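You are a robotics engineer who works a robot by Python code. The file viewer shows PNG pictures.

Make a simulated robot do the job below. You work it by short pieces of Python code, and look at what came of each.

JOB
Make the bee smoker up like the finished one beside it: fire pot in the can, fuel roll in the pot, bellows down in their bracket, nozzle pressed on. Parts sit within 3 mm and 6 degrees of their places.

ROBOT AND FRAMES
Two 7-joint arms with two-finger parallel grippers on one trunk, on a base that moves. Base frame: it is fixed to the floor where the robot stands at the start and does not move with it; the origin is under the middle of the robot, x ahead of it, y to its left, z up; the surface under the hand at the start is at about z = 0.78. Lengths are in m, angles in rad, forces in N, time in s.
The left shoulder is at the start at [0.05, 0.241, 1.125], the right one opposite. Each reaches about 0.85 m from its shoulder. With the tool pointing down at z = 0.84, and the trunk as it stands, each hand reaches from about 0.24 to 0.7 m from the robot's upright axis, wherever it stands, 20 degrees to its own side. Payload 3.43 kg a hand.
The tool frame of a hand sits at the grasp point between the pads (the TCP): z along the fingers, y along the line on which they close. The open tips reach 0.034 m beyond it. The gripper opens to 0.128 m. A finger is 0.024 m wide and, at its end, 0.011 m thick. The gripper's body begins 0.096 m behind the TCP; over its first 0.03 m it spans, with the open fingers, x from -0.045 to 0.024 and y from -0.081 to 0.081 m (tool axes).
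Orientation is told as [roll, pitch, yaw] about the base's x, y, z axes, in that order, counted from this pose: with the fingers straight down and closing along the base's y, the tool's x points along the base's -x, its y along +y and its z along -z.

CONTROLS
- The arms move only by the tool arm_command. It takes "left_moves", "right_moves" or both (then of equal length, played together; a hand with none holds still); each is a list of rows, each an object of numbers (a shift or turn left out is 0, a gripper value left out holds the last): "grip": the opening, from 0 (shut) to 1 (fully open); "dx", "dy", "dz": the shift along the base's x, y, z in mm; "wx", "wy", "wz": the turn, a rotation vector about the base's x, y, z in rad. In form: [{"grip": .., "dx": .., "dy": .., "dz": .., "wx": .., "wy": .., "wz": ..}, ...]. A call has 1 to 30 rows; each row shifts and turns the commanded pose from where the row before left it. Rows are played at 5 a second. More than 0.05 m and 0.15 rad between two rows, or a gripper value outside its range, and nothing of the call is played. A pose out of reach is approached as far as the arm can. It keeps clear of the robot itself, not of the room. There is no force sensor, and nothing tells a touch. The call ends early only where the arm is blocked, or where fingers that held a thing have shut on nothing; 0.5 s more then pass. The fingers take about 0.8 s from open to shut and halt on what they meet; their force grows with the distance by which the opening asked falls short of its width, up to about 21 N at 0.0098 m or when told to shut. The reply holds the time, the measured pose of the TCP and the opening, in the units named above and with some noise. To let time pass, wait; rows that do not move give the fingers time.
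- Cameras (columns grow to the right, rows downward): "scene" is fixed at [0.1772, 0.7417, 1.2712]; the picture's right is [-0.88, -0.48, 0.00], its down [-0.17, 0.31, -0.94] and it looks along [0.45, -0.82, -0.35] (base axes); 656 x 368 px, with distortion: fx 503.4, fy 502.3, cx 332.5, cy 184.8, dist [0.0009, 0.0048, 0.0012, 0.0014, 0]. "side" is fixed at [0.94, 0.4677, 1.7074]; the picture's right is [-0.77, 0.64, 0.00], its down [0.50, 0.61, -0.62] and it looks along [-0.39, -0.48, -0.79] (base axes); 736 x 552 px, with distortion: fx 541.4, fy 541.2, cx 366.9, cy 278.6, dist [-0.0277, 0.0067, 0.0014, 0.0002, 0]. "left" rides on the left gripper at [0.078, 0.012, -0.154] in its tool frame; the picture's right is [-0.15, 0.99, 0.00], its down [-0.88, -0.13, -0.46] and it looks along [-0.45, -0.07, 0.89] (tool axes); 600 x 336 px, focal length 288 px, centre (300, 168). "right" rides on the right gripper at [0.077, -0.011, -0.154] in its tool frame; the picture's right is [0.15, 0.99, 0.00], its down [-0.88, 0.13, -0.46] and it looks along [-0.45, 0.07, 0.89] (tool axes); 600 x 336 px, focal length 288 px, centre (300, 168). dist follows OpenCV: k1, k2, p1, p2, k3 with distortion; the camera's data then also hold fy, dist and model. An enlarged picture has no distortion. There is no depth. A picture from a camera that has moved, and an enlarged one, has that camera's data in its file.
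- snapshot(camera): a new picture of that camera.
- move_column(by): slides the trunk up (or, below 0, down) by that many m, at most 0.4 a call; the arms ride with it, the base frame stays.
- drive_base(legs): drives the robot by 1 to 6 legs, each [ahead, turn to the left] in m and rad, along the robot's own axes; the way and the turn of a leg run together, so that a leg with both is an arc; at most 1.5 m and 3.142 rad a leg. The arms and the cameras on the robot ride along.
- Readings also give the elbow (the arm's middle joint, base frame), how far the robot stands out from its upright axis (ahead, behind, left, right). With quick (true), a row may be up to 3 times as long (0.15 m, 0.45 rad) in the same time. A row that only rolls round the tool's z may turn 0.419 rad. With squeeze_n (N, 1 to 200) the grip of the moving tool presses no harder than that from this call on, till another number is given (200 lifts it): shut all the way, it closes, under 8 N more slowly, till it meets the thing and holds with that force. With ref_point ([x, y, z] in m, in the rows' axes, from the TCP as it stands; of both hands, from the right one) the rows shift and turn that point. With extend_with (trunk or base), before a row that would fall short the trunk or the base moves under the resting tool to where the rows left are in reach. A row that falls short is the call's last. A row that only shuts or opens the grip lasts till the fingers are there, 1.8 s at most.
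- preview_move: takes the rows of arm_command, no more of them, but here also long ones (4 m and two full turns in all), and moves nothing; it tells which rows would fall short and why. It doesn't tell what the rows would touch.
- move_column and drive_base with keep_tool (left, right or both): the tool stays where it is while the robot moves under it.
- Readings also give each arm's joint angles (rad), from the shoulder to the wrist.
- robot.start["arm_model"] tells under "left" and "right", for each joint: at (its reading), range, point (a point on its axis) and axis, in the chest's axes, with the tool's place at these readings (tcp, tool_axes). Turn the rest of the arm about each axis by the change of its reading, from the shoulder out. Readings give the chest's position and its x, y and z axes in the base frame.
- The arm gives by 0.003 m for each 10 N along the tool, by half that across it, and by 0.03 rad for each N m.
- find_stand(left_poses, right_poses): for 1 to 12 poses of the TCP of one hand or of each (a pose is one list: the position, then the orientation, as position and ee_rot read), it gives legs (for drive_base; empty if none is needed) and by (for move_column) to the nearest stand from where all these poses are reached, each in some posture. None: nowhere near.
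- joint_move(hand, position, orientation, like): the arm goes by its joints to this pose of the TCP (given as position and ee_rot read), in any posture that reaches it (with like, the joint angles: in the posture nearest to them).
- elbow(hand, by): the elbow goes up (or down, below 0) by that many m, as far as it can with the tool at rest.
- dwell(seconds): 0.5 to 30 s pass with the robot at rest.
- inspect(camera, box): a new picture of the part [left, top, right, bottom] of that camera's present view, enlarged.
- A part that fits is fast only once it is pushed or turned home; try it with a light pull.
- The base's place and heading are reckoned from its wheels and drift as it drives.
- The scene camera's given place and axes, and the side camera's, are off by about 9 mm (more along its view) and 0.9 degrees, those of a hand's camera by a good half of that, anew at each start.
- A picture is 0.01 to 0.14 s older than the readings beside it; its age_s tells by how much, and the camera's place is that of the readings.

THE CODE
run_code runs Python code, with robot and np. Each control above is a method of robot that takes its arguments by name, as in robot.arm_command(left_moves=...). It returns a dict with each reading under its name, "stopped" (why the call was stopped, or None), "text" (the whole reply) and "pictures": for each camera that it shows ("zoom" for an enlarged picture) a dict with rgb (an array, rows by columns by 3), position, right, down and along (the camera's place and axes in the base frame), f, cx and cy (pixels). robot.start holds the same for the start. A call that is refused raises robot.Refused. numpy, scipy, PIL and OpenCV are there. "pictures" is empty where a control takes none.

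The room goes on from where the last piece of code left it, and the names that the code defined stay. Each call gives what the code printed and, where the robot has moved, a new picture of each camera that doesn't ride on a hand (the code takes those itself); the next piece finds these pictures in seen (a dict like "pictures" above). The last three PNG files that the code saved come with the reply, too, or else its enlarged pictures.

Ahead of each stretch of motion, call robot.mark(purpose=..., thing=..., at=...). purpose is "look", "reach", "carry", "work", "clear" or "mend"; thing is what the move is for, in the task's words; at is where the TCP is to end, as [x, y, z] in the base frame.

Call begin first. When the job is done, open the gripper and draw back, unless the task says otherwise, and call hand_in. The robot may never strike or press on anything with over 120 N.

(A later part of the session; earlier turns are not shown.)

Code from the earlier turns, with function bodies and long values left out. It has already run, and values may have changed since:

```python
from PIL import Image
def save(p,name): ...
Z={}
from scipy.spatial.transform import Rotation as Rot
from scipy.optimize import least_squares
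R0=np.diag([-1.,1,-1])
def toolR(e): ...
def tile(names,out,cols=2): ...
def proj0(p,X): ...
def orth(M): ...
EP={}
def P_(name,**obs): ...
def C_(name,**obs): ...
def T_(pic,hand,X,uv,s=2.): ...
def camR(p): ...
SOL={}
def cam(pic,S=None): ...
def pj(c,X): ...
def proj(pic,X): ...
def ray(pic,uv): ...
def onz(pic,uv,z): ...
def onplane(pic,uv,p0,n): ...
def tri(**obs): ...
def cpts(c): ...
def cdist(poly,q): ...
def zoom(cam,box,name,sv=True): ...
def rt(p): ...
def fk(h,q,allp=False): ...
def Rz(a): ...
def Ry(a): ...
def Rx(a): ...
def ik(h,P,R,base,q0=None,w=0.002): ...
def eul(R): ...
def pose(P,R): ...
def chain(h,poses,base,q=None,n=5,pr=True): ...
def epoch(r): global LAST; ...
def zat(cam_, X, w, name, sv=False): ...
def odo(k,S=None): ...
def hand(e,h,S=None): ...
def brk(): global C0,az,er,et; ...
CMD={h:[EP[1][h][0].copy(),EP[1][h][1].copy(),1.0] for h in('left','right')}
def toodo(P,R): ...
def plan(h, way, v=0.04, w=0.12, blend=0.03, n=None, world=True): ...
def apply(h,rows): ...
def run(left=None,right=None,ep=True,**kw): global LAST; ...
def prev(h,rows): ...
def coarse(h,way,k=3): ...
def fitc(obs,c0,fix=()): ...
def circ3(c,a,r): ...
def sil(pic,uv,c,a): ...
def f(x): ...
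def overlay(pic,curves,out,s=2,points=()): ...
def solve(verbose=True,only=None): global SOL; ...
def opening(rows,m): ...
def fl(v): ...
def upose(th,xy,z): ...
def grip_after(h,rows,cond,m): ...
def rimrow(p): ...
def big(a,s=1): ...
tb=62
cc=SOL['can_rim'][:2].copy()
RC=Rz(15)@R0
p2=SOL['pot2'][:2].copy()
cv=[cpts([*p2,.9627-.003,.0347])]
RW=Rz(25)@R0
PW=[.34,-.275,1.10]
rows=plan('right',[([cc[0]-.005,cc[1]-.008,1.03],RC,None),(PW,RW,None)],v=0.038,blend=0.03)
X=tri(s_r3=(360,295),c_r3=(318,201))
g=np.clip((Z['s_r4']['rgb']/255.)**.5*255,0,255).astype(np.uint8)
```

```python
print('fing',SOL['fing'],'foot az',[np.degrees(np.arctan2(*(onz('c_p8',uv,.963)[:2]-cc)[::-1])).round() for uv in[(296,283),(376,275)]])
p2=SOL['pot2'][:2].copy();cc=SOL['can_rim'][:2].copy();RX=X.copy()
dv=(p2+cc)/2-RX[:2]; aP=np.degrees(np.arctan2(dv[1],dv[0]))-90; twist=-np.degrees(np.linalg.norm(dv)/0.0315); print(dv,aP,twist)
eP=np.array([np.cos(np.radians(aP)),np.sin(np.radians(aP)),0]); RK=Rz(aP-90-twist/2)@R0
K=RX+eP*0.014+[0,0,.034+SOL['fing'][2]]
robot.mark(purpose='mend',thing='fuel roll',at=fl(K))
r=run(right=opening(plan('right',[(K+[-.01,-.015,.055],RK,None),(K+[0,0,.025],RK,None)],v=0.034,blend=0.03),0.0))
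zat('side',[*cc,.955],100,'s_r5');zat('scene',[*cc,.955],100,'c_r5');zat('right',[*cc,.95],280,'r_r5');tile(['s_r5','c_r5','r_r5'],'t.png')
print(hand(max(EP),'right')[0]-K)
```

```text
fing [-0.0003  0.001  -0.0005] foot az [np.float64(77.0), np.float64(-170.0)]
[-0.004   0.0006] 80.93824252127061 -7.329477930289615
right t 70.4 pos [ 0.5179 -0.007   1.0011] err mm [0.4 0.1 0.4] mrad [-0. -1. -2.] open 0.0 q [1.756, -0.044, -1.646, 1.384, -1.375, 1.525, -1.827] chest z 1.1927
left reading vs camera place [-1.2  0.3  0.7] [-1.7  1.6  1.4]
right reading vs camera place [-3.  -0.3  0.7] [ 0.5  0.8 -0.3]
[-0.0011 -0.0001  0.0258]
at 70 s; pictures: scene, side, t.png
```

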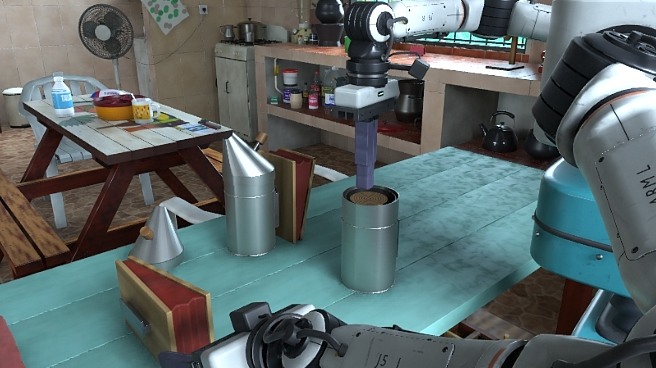

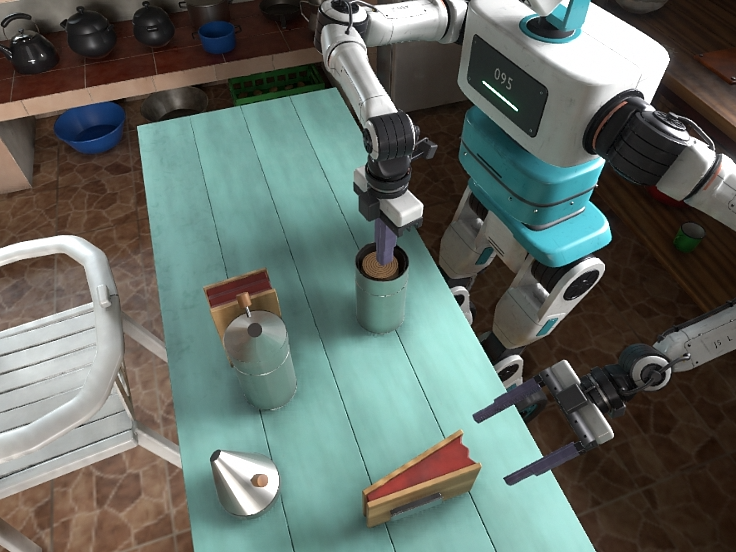

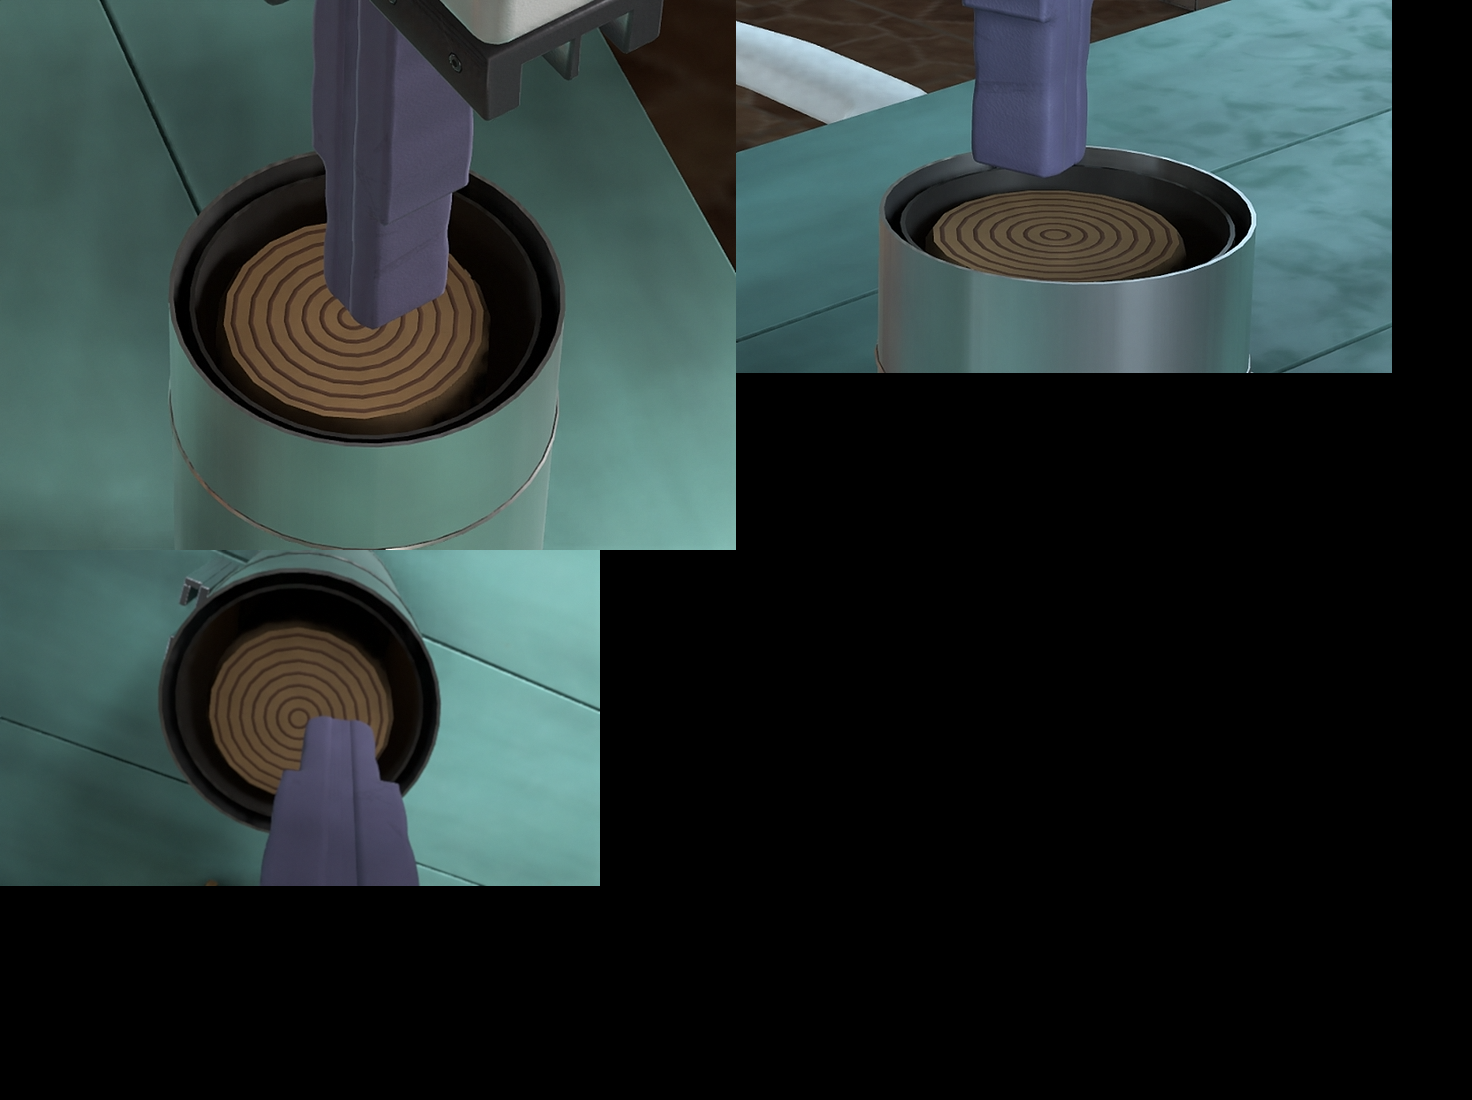

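```python
def row(d=(0,0,0),w=(0,0,0)): return dict(zip(('dx','dy','dz','wx','wy','wz'),map(float,np.r_[np.array(d)*1000,w])))
rows=[row((0,0,z)) for z in(-.010,-.010,-.005,-.0027)]+[row(eP*.0015)]*2
a=np.radians(twist)/3; arm=-eP*0.0175
for i in range(3):
    n=Rot.from_rotvec([0,0,a]).apply(arm); rows.append(row(n-arm,(0,0,a))); arm=n
rows+=[row(-eP*.0015)]*2+[row((0,0,.003)),row((0,0,.005))]
robot.mark(purpose='mend',thing='fuel roll',at=fl(K))
r=run(right=rows)
zat('side',[*cc,.955],100,'s_r5');zat('scene',[*cc,.955],100,'c_r5');zat('right',[*cc,.95],280,'r_r5')
cv=[cpts([*cc,RX[2],.0317]),cpts(SOL['pot2'])]
tile([overlay(n,cv,None,1,points=[[*cc,RX[2]]]) for n in('s_r5','c_r5','r_r5')],'t.png')
```

```text
right t 73.4 pos [ 0.5145 -0.0057  0.9837] err mm [-0.9  0.9  2.7] mrad [-3.  1. -2.] open 0.0 q [1.73, -0.045, -1.672, 1.396, -1.395, 1.496, -1.689] chest z 1.1927
left reading vs camera place [-1.2  0.3  0.7] [-1.7  1.7  1.3]
right reading vs camera place [ 0.4 -0.3  0.1] [0.2 0.5 1.4]
at 73 s; pictures: scene, side, t.png
```

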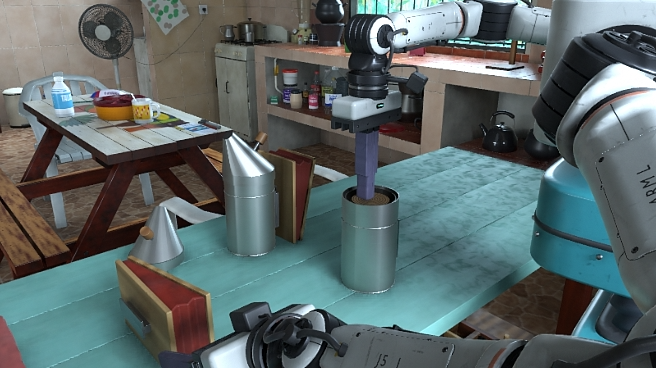

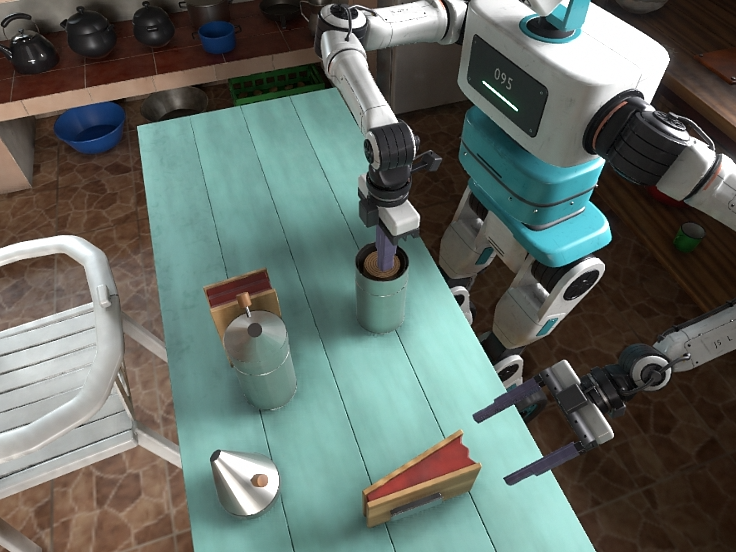

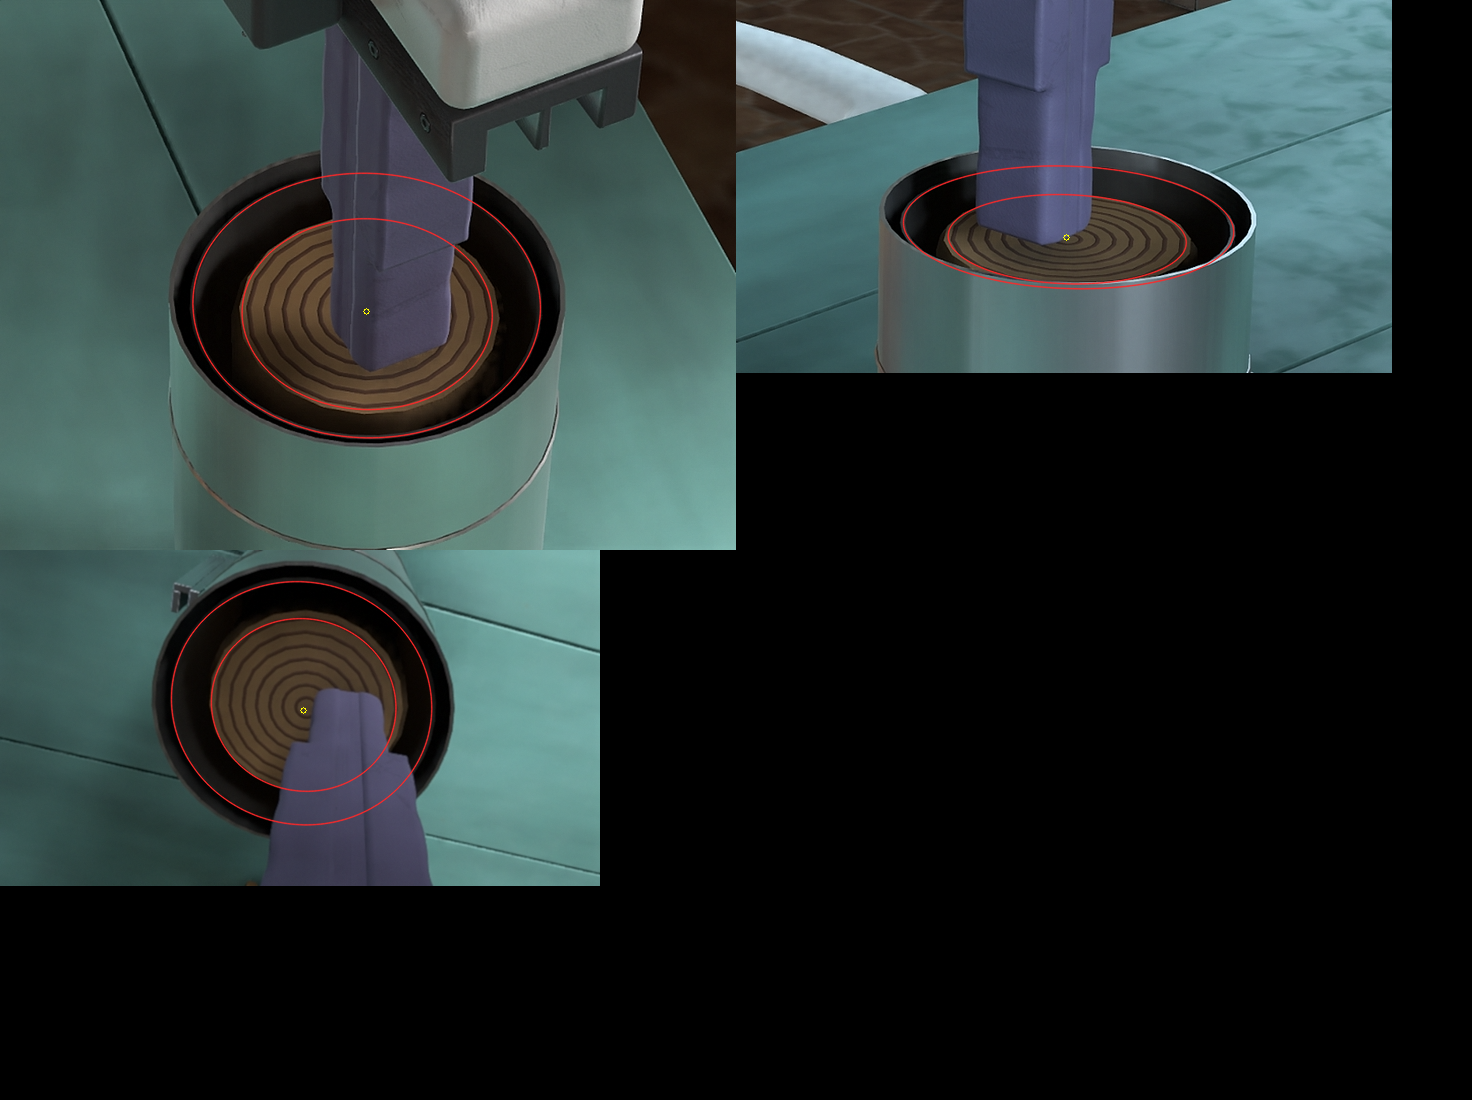

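```python
RW=Rz(25)@Ry(-14)@R0; PW=[.35,-.285,1.10]
robot.mark(purpose='clear',thing='fuel roll',at=PW)
rows=plan('right',[([cc[0]-.005,cc[1]-.008,1.03],Rz(-10)@R0,None),(PW,RW,None)],v=0.038,blend=0.03); rows[2]['grip']=1.0
prev('right',rows)
r=run(right=rows)
zat('side',[*cc,.945],100,'s_r3');zat('scene',[*cc,.945],100,'c_r3');zat('right',[.5,-.05,.9],200,'r_r6');zat('right',[.493,-.073,.86],110,'r_br6')
tile(['s_r3','c_r3'],'t.png');tile([overlay('r_r6',[cpts(SOL['can_rim'])],None,1),'r_br6'],'t2.png')
FW,FN,BW,BN=[SOL[k] for k in('FW','FN','BW','BN')]
u=FN-FW;u[2]=0;u/=np.linalg.norm(u);nF=np.array([-u[1],u[0],0]);BH=np.degrees(np.arctan2(u[1],u[0]));MB=np.stack([u,nF,[0,0,1]],1);print(BH)
OB=FW.copy();OB[2]=(FW[2]+SOL['FWb'][2])/2
rp={k:tri(s_rail=a,c_rail=b) for k,(a,b) in dict(tuo=((609,176),(335,211)),tui=((603,159),(347,208)),tlo=((589,237),(353,337)),web=((570,117),(400,226)),puo=((68,382),(181,47)),plo=((63,425),(194,133)),tap=((118,357),(190,47))).items()}
for k,v in list(rp.items())+[('BW',BW),('BN',BN),('FN',FN)]: print(k,((v-OB)@MB*1000).round(1))
print('tip inner',((onz('s_rail',(61,365),rp['puo'][2])-OB)@MB*1000).round(1),((onz('s_rail',(111,340),rp['tap'][2])-OB)@MB*1000).round(1))
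az=np.radians(-109.6); er=np.array([np.cos(az),np.sin(az),0]); et=np.array([-er[1],er[0],0]); C0=np.r_[cc,0]
for uv in[(399,93),(383,102),(331,133),(341,145),(393,115),(418,136),(175,222),(190,214),(243,184),(253,197),(202,227)]: print(uv,rt(onz('r_br4',uv,0.8904)).round(1))
for uv in[(440,151),(452,167),(209,283),(222,297)]: print(uv,rt(onz('r_br4',uv,0.8952)).round(1))
```

```text
12 rows: every row is in reach
right t 76.3 pos [ 0.3483 -0.2842  1.0995] err mm [-1.1  0.5 -0.5] mrad [ 1. -5.  2.] open 0.1279 q [1.939, 1.21, -1.346, 2.419, -1.194, 1.637, -2.508] chest z 1.1905
left reading vs camera place [-1.2  0.2  0.7] [-1.7  1.5  1. ]
right reading vs camera place [ 1.  -1.1  0.9] [-2.   2.7  0.9]
-19.697824514369163
tuo [64.  16.2 14.5]
tui [63.8 13.8 14.3]
tlo [ 63.8  16.5 -15. ]
web [63.9  4.3  5.3]
puo [148.4  16.   10.5]
plo [148.5  16.2 -11. ]
tap [140.9  16.2  14.3]
BW [  3.7 -57.7  56.7]
BN [180.9 -18.3  56.6]
FN [180.4   0.   56.8]
tip inner [148.5  13.5  10.5] [141.   13.6  14.3]
(399, 93) [ 61.3 -18.2 890.4]
(383, 102) [ 61.3 -15.7 890.4]
(331, 133) [ 61.   -7.2 890.4]
(341, 145) [ 58.4  -7.2 890.4]
(393, 115) [ 58.6 -15.6 890.4]
(418, 136) [ 53.4 -16.3 890.4]
(175, 222) [ 60.8  18.4 890.4]
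(190, 214) [ 60.7  15.9 890.4]
(243, 184) [ 60.8   7.2 890.4]
(253, 197) [ 58.    7.4 890.4]
(202, 227) [ 57.8  15.9 890.4]
(440, 151) [ 53.5 -18.8 895.2]
(452, 167) [ 50.1 -18.6 895.2]
(209, 283) [ 52.8  18.8 895.2]
(222, 297) [ 49.6  18.8 895.2]
at 76 s; pictures: scene, side, t.png, t2.png
```

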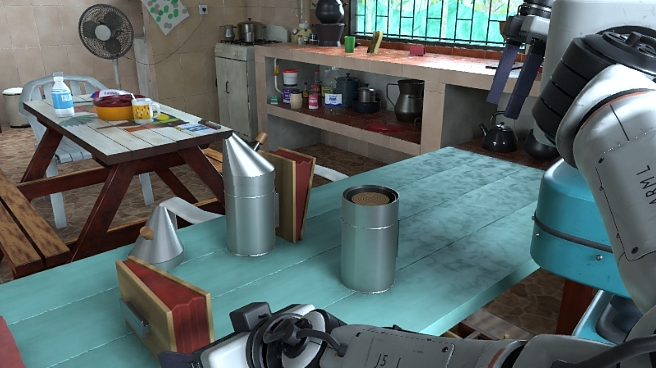

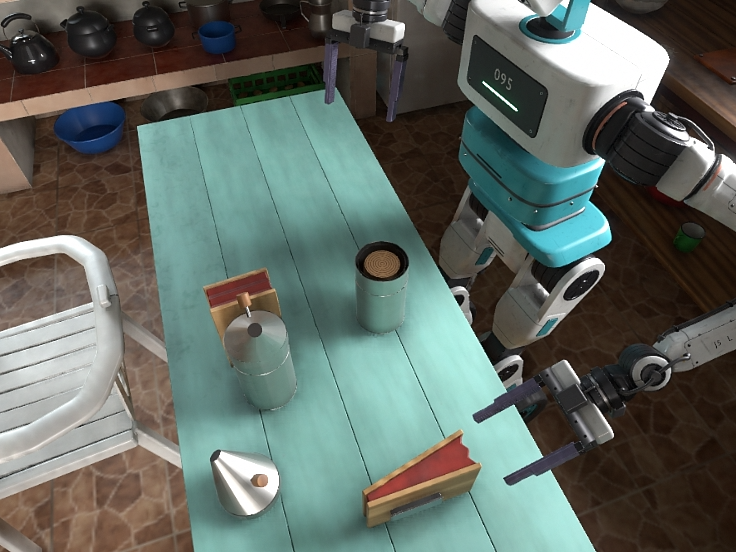

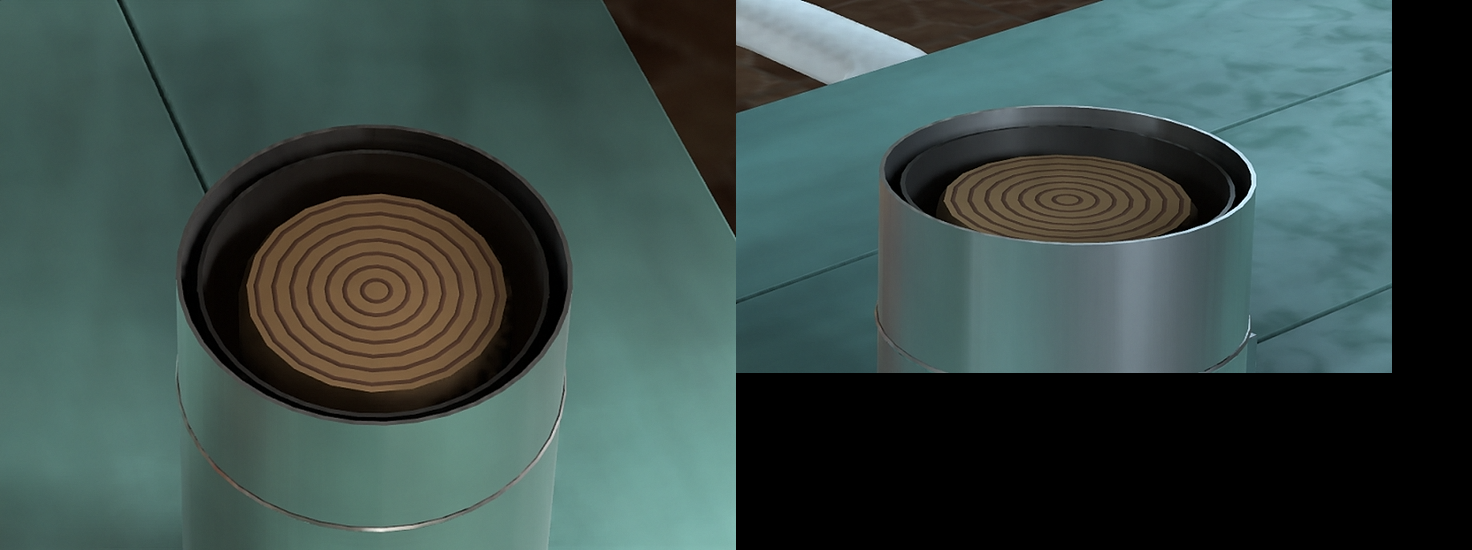

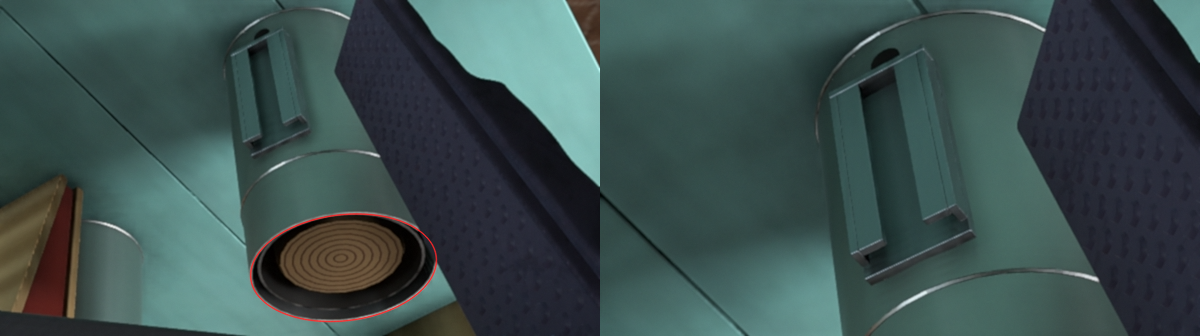

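```python
Rb=Rz(BH)@Ry(-tb)@R0; GB=OB+MB@[.002,-.0288,0]
GBc=GB-np.array([0,.001,.0005])   # the left hand runs about 1 mm left of its aim here
robot.mark(purpose='reach',thing='bellows',at=fl(GB))
r=run(left=plan('left',[(GBc,Rb,None)],v=0.022),ep=False)
if np.linalg.norm(np.array(r['left_position'])-CMD['left'][0])<0.004 and not r['stopped']:
    r=run(left=[dict(grip=0.0)],squeeze_n=200)
zoom('side',[340,415,500,545],'s_b3',False);zoom('left',[0,0,600,336],'l_b3',False)
tile([overlay('s_b3',[],None,1,points=[FW,FN,BW,BN]),'l_b3'],'t.png')
```

```text
left t 81.1 pos [0.6159 0.3217 0.839 ] err mm [0.1 0.5 1.5] mrad [-1.  3.  1.] open 0.0982 q [0.913, 1.552, -1.803, 1.932, -1.049, -0.459, 2.456] chest z 1.1905
left t 82.2 pos [0.6158 0.3217 0.839 ] err mm [-0.   0.5  1.5] mrad [-2.  2.  0.] open 0.0657 q [0.911, 1.552, -1.803, 1.932, -1.049, -0.461, 2.456] chest z 1.1905
left reading vs camera place [ 0.6 -0.3 -1.3] [0.6 0.8 0.6]
right reading vs camera place [ 0.9 -0.8  1. ] [-3.2  2.5 -0.6]
at 82 s; pictures: scene, side, t.png
```

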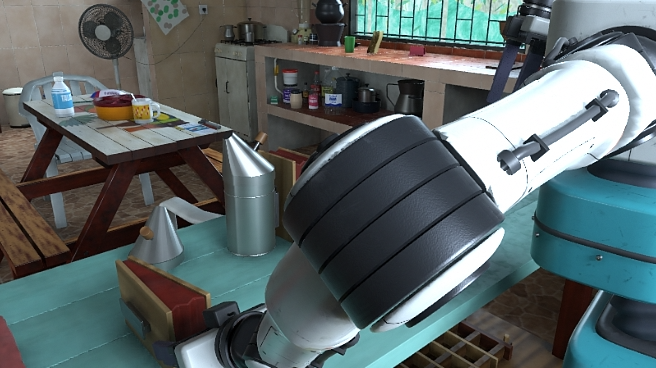

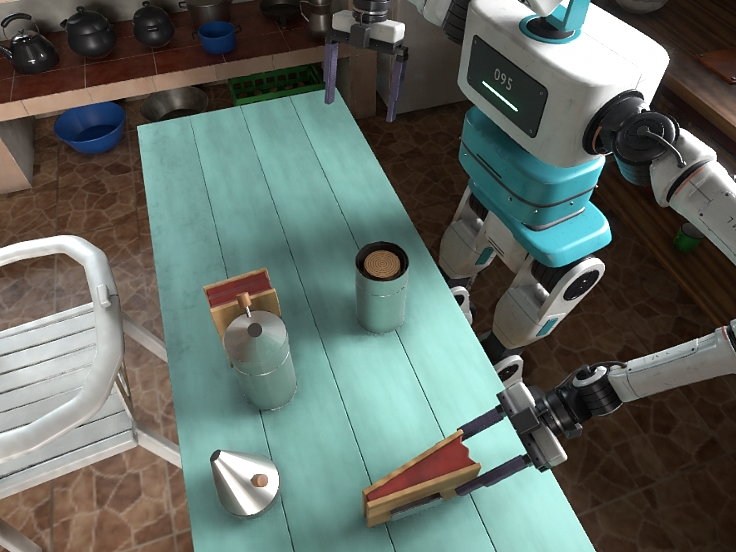

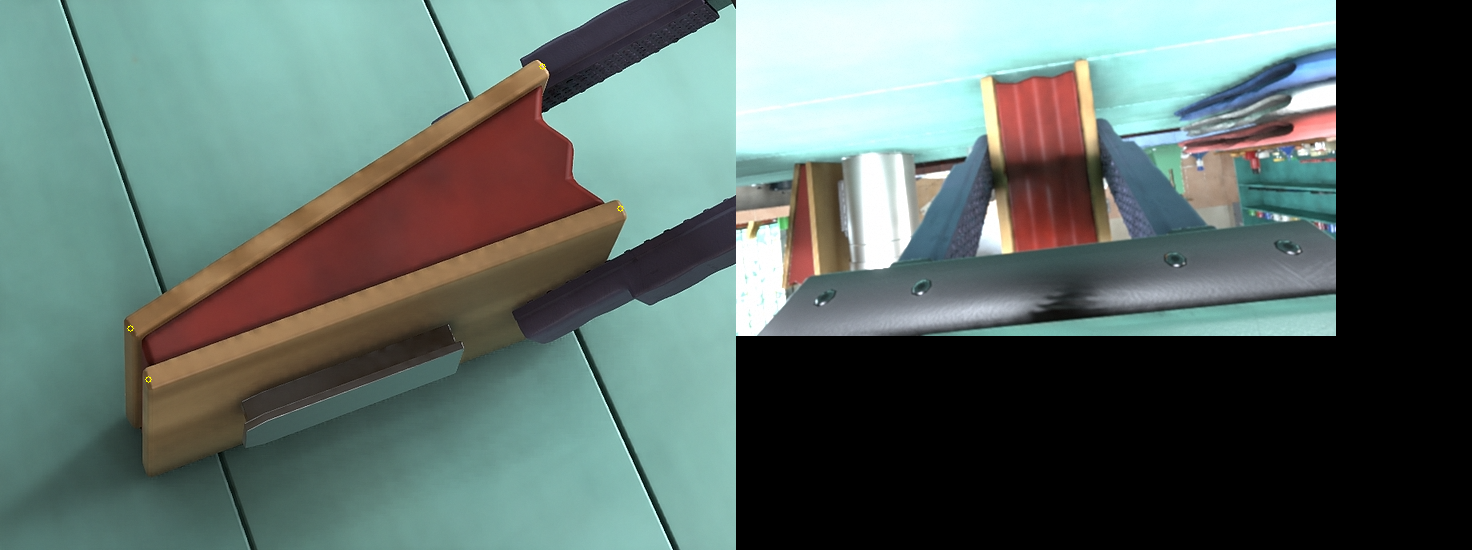

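```python
Pg,Rg_=hand(max(EP),'left'); INH=(Rg_.T@(OB-Pg),Rg_.T@MB)   # bellows frame in the tool
way=[]
for th in(8,16,24,32,40,50,60,70,80,90):
    t=np.radians(th); z=GBc[2]-.0565+.1785*np.sin(t)+.0565*np.cos(t)+.004 if th<=60 else {70:.977,80:.988,90:1.0}[th]
    way.append(([GBc[0]+.015*np.sin(2*t),GBc[1]-.03*(th/90)**3,z],Rz(BH)@Ry(th-tb)@R0,None))
rows=plan('left',way,v=0.028,w=0.10,blend=0.006)
Rf=Rz(np.degrees(az)+90)@Ry(90-tb)@R0; TB=C0+er*(.0707+.0288)
sv=[x.copy() if hasattr(x,'copy') else x for x in CMD['left']]; apply('left',rows)
rest=coarse('left',[([.555,.11,1.15],Rf),([*TB[:2],1.15],Rf),([*TB[:2],.96],Rf)]); CMD['left']=sv
t=robot.preview_move(left_moves=rows+rest)['text'];print(len(rows),t)
if 'every row' in t:
    robot.mark(purpose='carry',thing='bellows',at=fl([*TB[:2],.964]))
    r=run(left=rows)
    zoom('left',[0,0,600,336],'l_b4',False);tile(['l_b3','l_b4'],'t.png')
```

```text
18 every row is in reach
left t 86.5 pos [0.6154 0.2929 0.9997] err mm [-0.5  1.7 -0.3] mrad [-1. -7.  1.] open 0.0656 q [1.709, 0.819, -1.758, 1.14, 1.772, -2.009, 0.18] chest z 1.1901
left reading vs camera place [-0.6 -1.  -0.7] [ 0.6  0.7 -0.9]
right reading vs camera place [ 0.9 -1.   1. ] [-2.8 -1.  -0.6]
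at 86 s; pictures: scene, side, t.png
```

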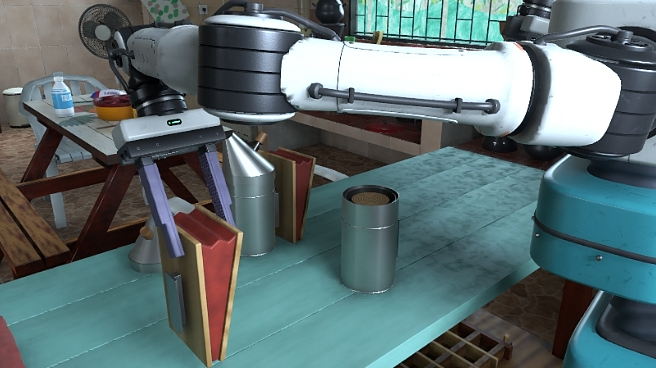

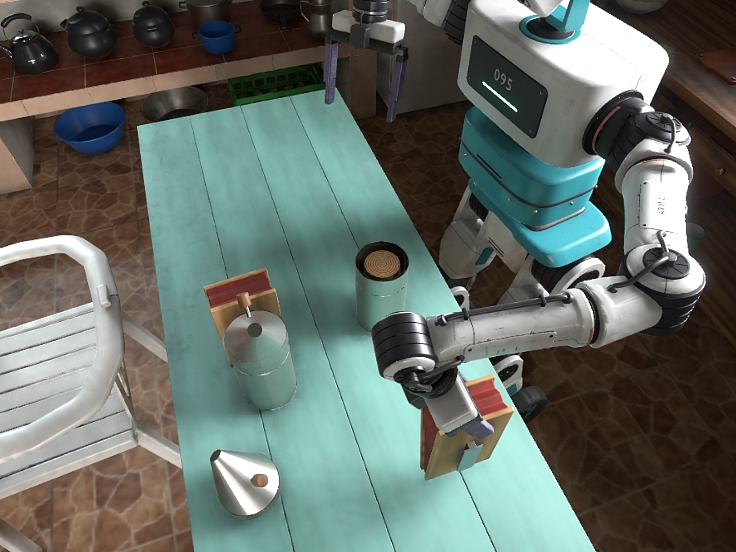

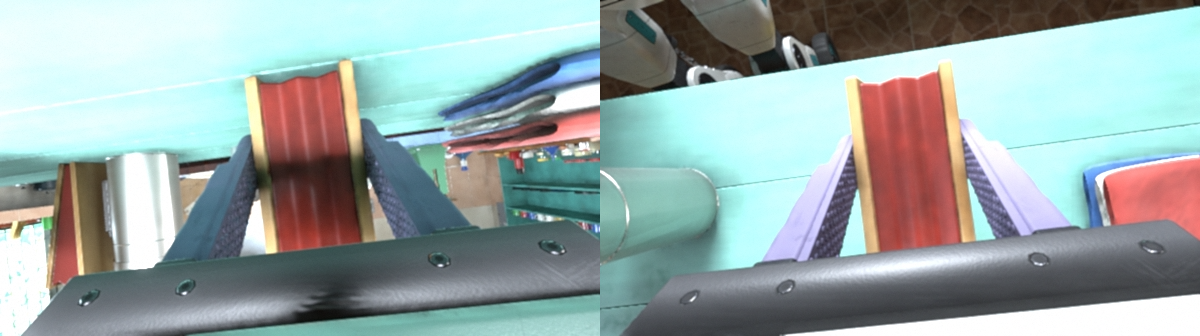

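```python
TBc=TB-[0,.001,0]
rows=plan('left',[([.555,.12,1.155],Rf,None),([*TBc[:2],1.155],Rf,None),([*TBc[:2],1.115],Rf,None)],v=0.03,blend=0.025)
t=robot.preview_move(left_moves=rows+[dict(dz=-50)]*3)['text'];print(len(rows),t)
def belpts(e=None):
    P,R=hand(max(EP) if e is None else e,'left'); O=P+R@INH[0]; M=R@INH[1]; return lambda v:O+np.array(v)@M.T/1000
PLATE=[[63.9,16.3,14.5],[141,16.3,14.5],[148.4,16.2,10.5],[148.4,16.2,-11],[141,16.3,-15],[63.9,16.3,-15],[63.9,16.3,14.5]]
FB=[[0,4.1,56.8],[180.5,4.1,56.8],[180.5,4.1,-56.8],[0,4.1,-56.8],[0,4.1,56.8]]
if 'every row' in t:
    r=run(left=rows); B=belpts()
    zat('side',B([105,16,0]),110,'s_b5');zat('scene',B([105,16,0]),110,'c_b5');zoom('right',[0,0,600,336],'r_b5',False);zoom('left',[0,0,600,336],'l_b5',False)
    tile(['s_b5','c_b5'],'t.png');tile(['r_b5','l_b5'],'t2.png')
    for n in('s_b5','c_b5'): print(n,proj(n,B(PLATE[:6])).round(0).tolist())
```

```text
20 every row is in reach
left t 90.9 pos [ 0.4781 -0.1134  1.1149] err mm [-0.   1.4 -0.1] mrad [-4.  1. -3.] open 0.0656 q [2.053, -0.093, -1.953, 0.972, 2.566, -1.855, 0.852] chest z 1.1912
left reading vs camera place [-0.6 -0.  -0.4] [0.5 1.4 0.5]
right reading vs camera place [ 0.9 -0.9  1. ] [-3.2  0.1 -0.8]
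s_b5 [[322.0, 182.0], [322.0, 383.0], [335.0, 397.0], [407.0, 379.0], [420.0, 358.0], [427.0, 158.0]]
c_b5 [[298.0, 47.0], [288.0, 294.0], [297.0, 320.0], [350.0, 338.0], [361.0, 318.0], [373.0, 67.0]]
at 91 s; pictures: scene, side, t.png, t2.png
```

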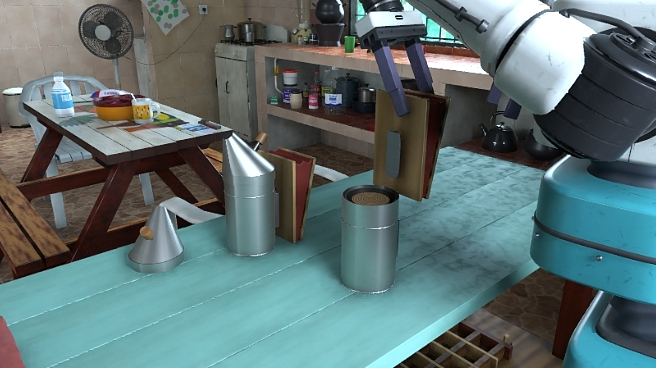

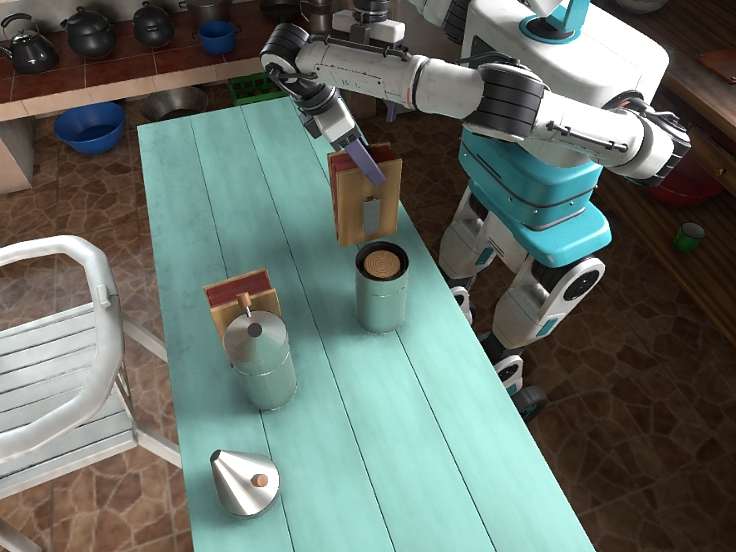

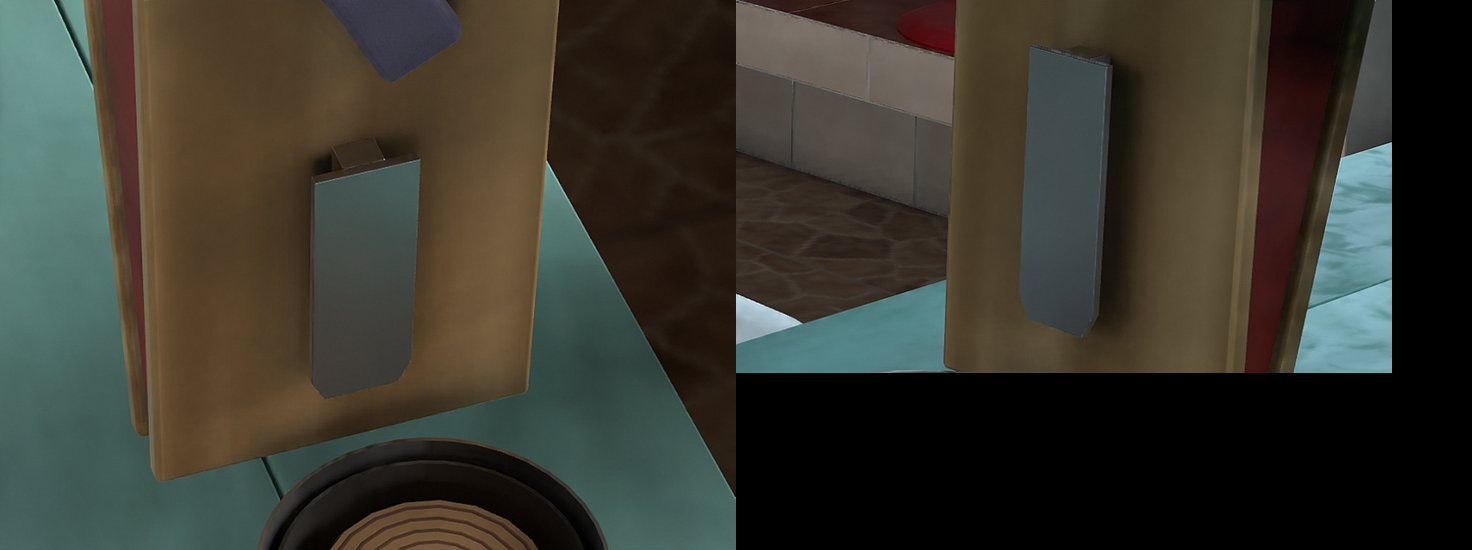

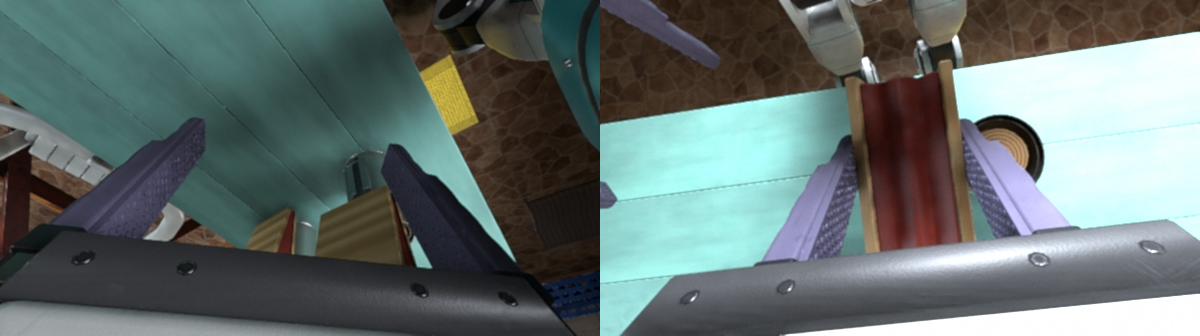

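```python
def fitb(obs):
    P,R=hand(max(EP),'left'); O=P+R@INH[0]; M=R@INH[1]; tip=np.array([148.4,15.0,-.25])
    T0=O+M@tip/1000
    def mk(x):
        M2=Rot.from_rotvec(x[3:]).as_matrix()@M; return lambda v:T0+x[:3]+(np.array(v)-tip)@M2.T/1000
    o=least_squares(lambda x:np.concatenate([proj(p,mk(x)(v))-uv for p,v,uv in obs]+[x[3:]/.02]),np.zeros(6),x_scale=.001)
    M2=Rot.from_rotvec(o.x[3:]).as_matrix()@M; Mt=np.stack([[0,0,-1],-er,et],1)
    rv=Rot.from_matrix(Mt@M2.T).as_rotvec()
    print('tip r,t,z',rt(T0+o.x[:3]).round(1),'needed turn about r,t,z deg',np.degrees([rv@er,rv@et,rv[2]]).round(2),'vs kinematic',(o.x[:3]*1000).round(1),np.degrees(o.x[3:]).round(2),'res',o.fun.round(1))
    return T0+o.x[:3],rv,mk(o.x)
obs=[('s_b5',PLATE[i],uv) for i,uv in zip((0,5,2,3),[(316,183),(420,159),(325,399),(398,381)])]+[('c_b5',PLATE[i],uv) for i,uv in zip((0,5,2,3),[(294,47),(370,66),(293,319),(346,337)])]+[('s_b5',FB[1],(160,482)),('s_b5',FB[2],(528,392)),('c_b5',FB[1],(207,365))]
tip,rv,B2=fitb(obs)
zat('side',tip,50,'s_b6');zat('scene',tip,50,'c_b6');zat('scene',B2([90,0,0]),240,'c_b7');zat('side',B2([90,0,0]),160,'s_b7');zat('right',[.493,-.073,.89],110,'r_b6')
BB=[[4.5,-61.7,56.8],[181.8,-22.3,56.8],[181.8,-22.3,-56.8],[4.5,-61.7,-56.8]]
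tile([overlay(n,[B2(PLATE),cpts(SOL['can_rim'])],None,1) for n in('s_b6','c_b6')],'t.png');tile([overlay(n,[B2(FB),B2(BB)],None,1) for n in('s_b7','c_b7')],'t2.png')
overlay('r_b6',[B2(BB),cpts(SOL['can_base'])],'t3.png',2,points=[SOL[k] for k in('bb_n','bb_f','br_n','br_f')]);
```

```text
tip r,t,z [ 56.3   1.8 968.2] needed turn about r,t,z deg [-0.6   0.38  0.32] vs kinematic [ 2.1 -1.4 -0.3] [-0.26 -0.45 -0.05] res [-0.6  0.2  0.2  0.2  1.4 -0.8 -0.2 -0.1  0.5 -0.4 -0.1  0.9 -0.7 -0.8 -0.9 -0.   0.7 -0.2 -1.2  0.   0.5  0.7 -0.2 -0.4 -0. ]
at 91 s; pictures: t.png, t2.png, t3.png
```

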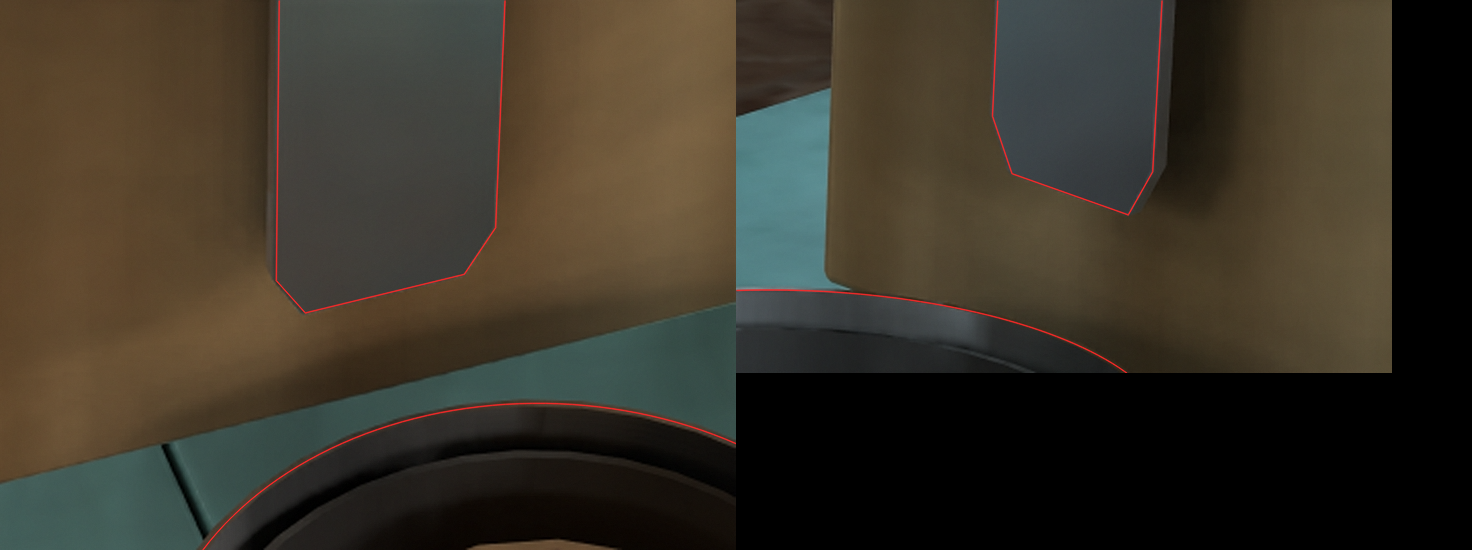

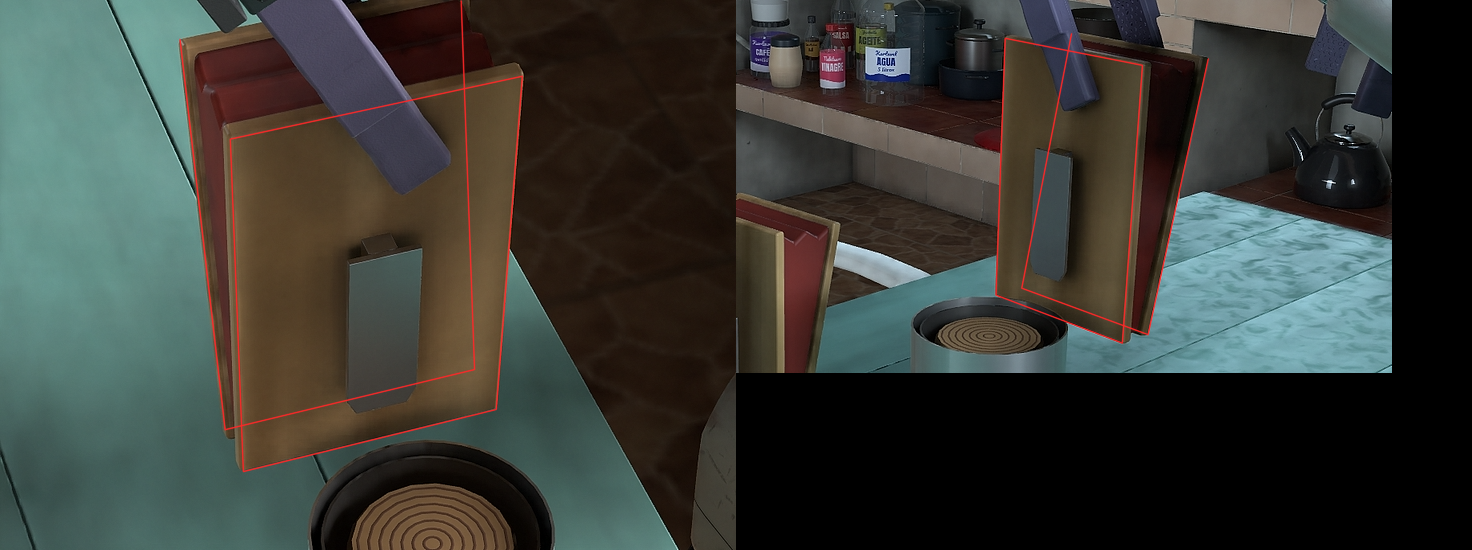

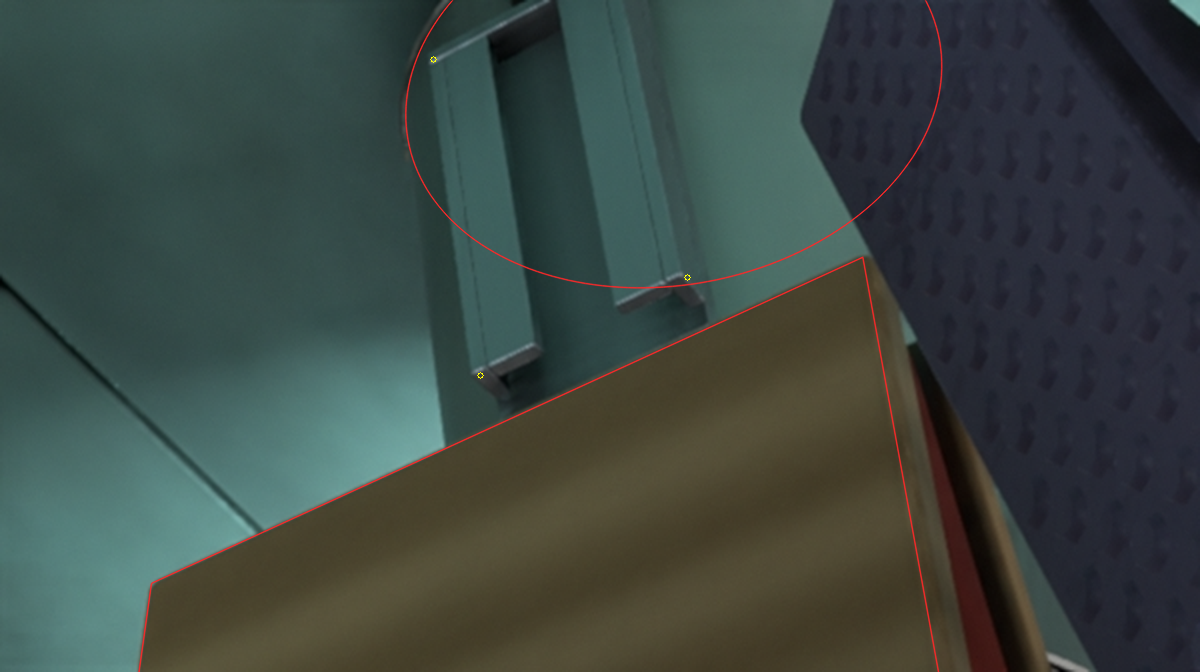

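```python
def setinh(Bf):
    global INH
    P,R=hand(max(EP),'left'); O=Bf([0,0,0]); M=np.stack([Bf(v)-O for v in np.eye(3)*1000],1); INH=(R.T@(O-P),R.T@M)
def tipmove(tip,rv,target):
    P,R=hand(max(EP),'left'); d=target+Rot.from_rotvec(rv).apply(P-tip)-P; return d
setinh(B2)
d=tipmove(tip,rv,C0+er*.0557+[0,0,.900]); print(d)
fz=np.array([8,14,18,15,9,4.]);fz/=fz.sum()
rows=[row(np.r_[d[:2]*(.5 if i<2 else 0),d[2]*fz[i]],rv*(.5 if i<2 else 0)) for i in range(6)]
robot.mark(purpose='carry',thing='bellows',at=fl([*TB[:2],.964]))
r=run(left=rows); B=belpts()
def belpics(B):
    zat('side',B([10,-25,0]),120,'s_b8');zat('scene',B([10,-20,0]),110,'c_b8');zat('scene',B([150,0,-35]),100,'c_b9');zat('side',B([160,0,40]),70,'s_b9');zat('right',B([170,-22,0]),110,'r_b9')
    cv=[B(FB),B(BB),B(PLATE),cpts(SOL['can_rim'])]
    tile([overlay(n,cv,None,1) for n in('s_b8','c_b8')],'t.png');tile([overlay(n,cv,None,1) for n in('s_b9','c_b9')],'t2.png');overlay('r_b9',cv[1:2],'t3.png',1)
belpics(B); print(rt(B([148.4,15,-.25])))
```

```text
[-0.0002 -0.0004 -0.0684]
left t 92.5 pos [ 0.477  -0.1128  1.0465] err mm [-0.9  2.4 -0.1] mrad [-2.  1. -0.] open 0.0656 q [1.957, -0.091, -2.018, 1.047, 2.522, -1.721, 0.846] chest z 1.1921
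left reading vs camera place [ 1.  -1.6 -1.5] [ 2.7 -1.7 -3. ]
right reading vs camera place [ 0.8 -0.9  1. ] [-3.2  0.3 -0.8]
[ 55.0362  -0.1258 899.6565]
at 93 s; pictures: scene, side, t.png, t2.png, t3.png
```

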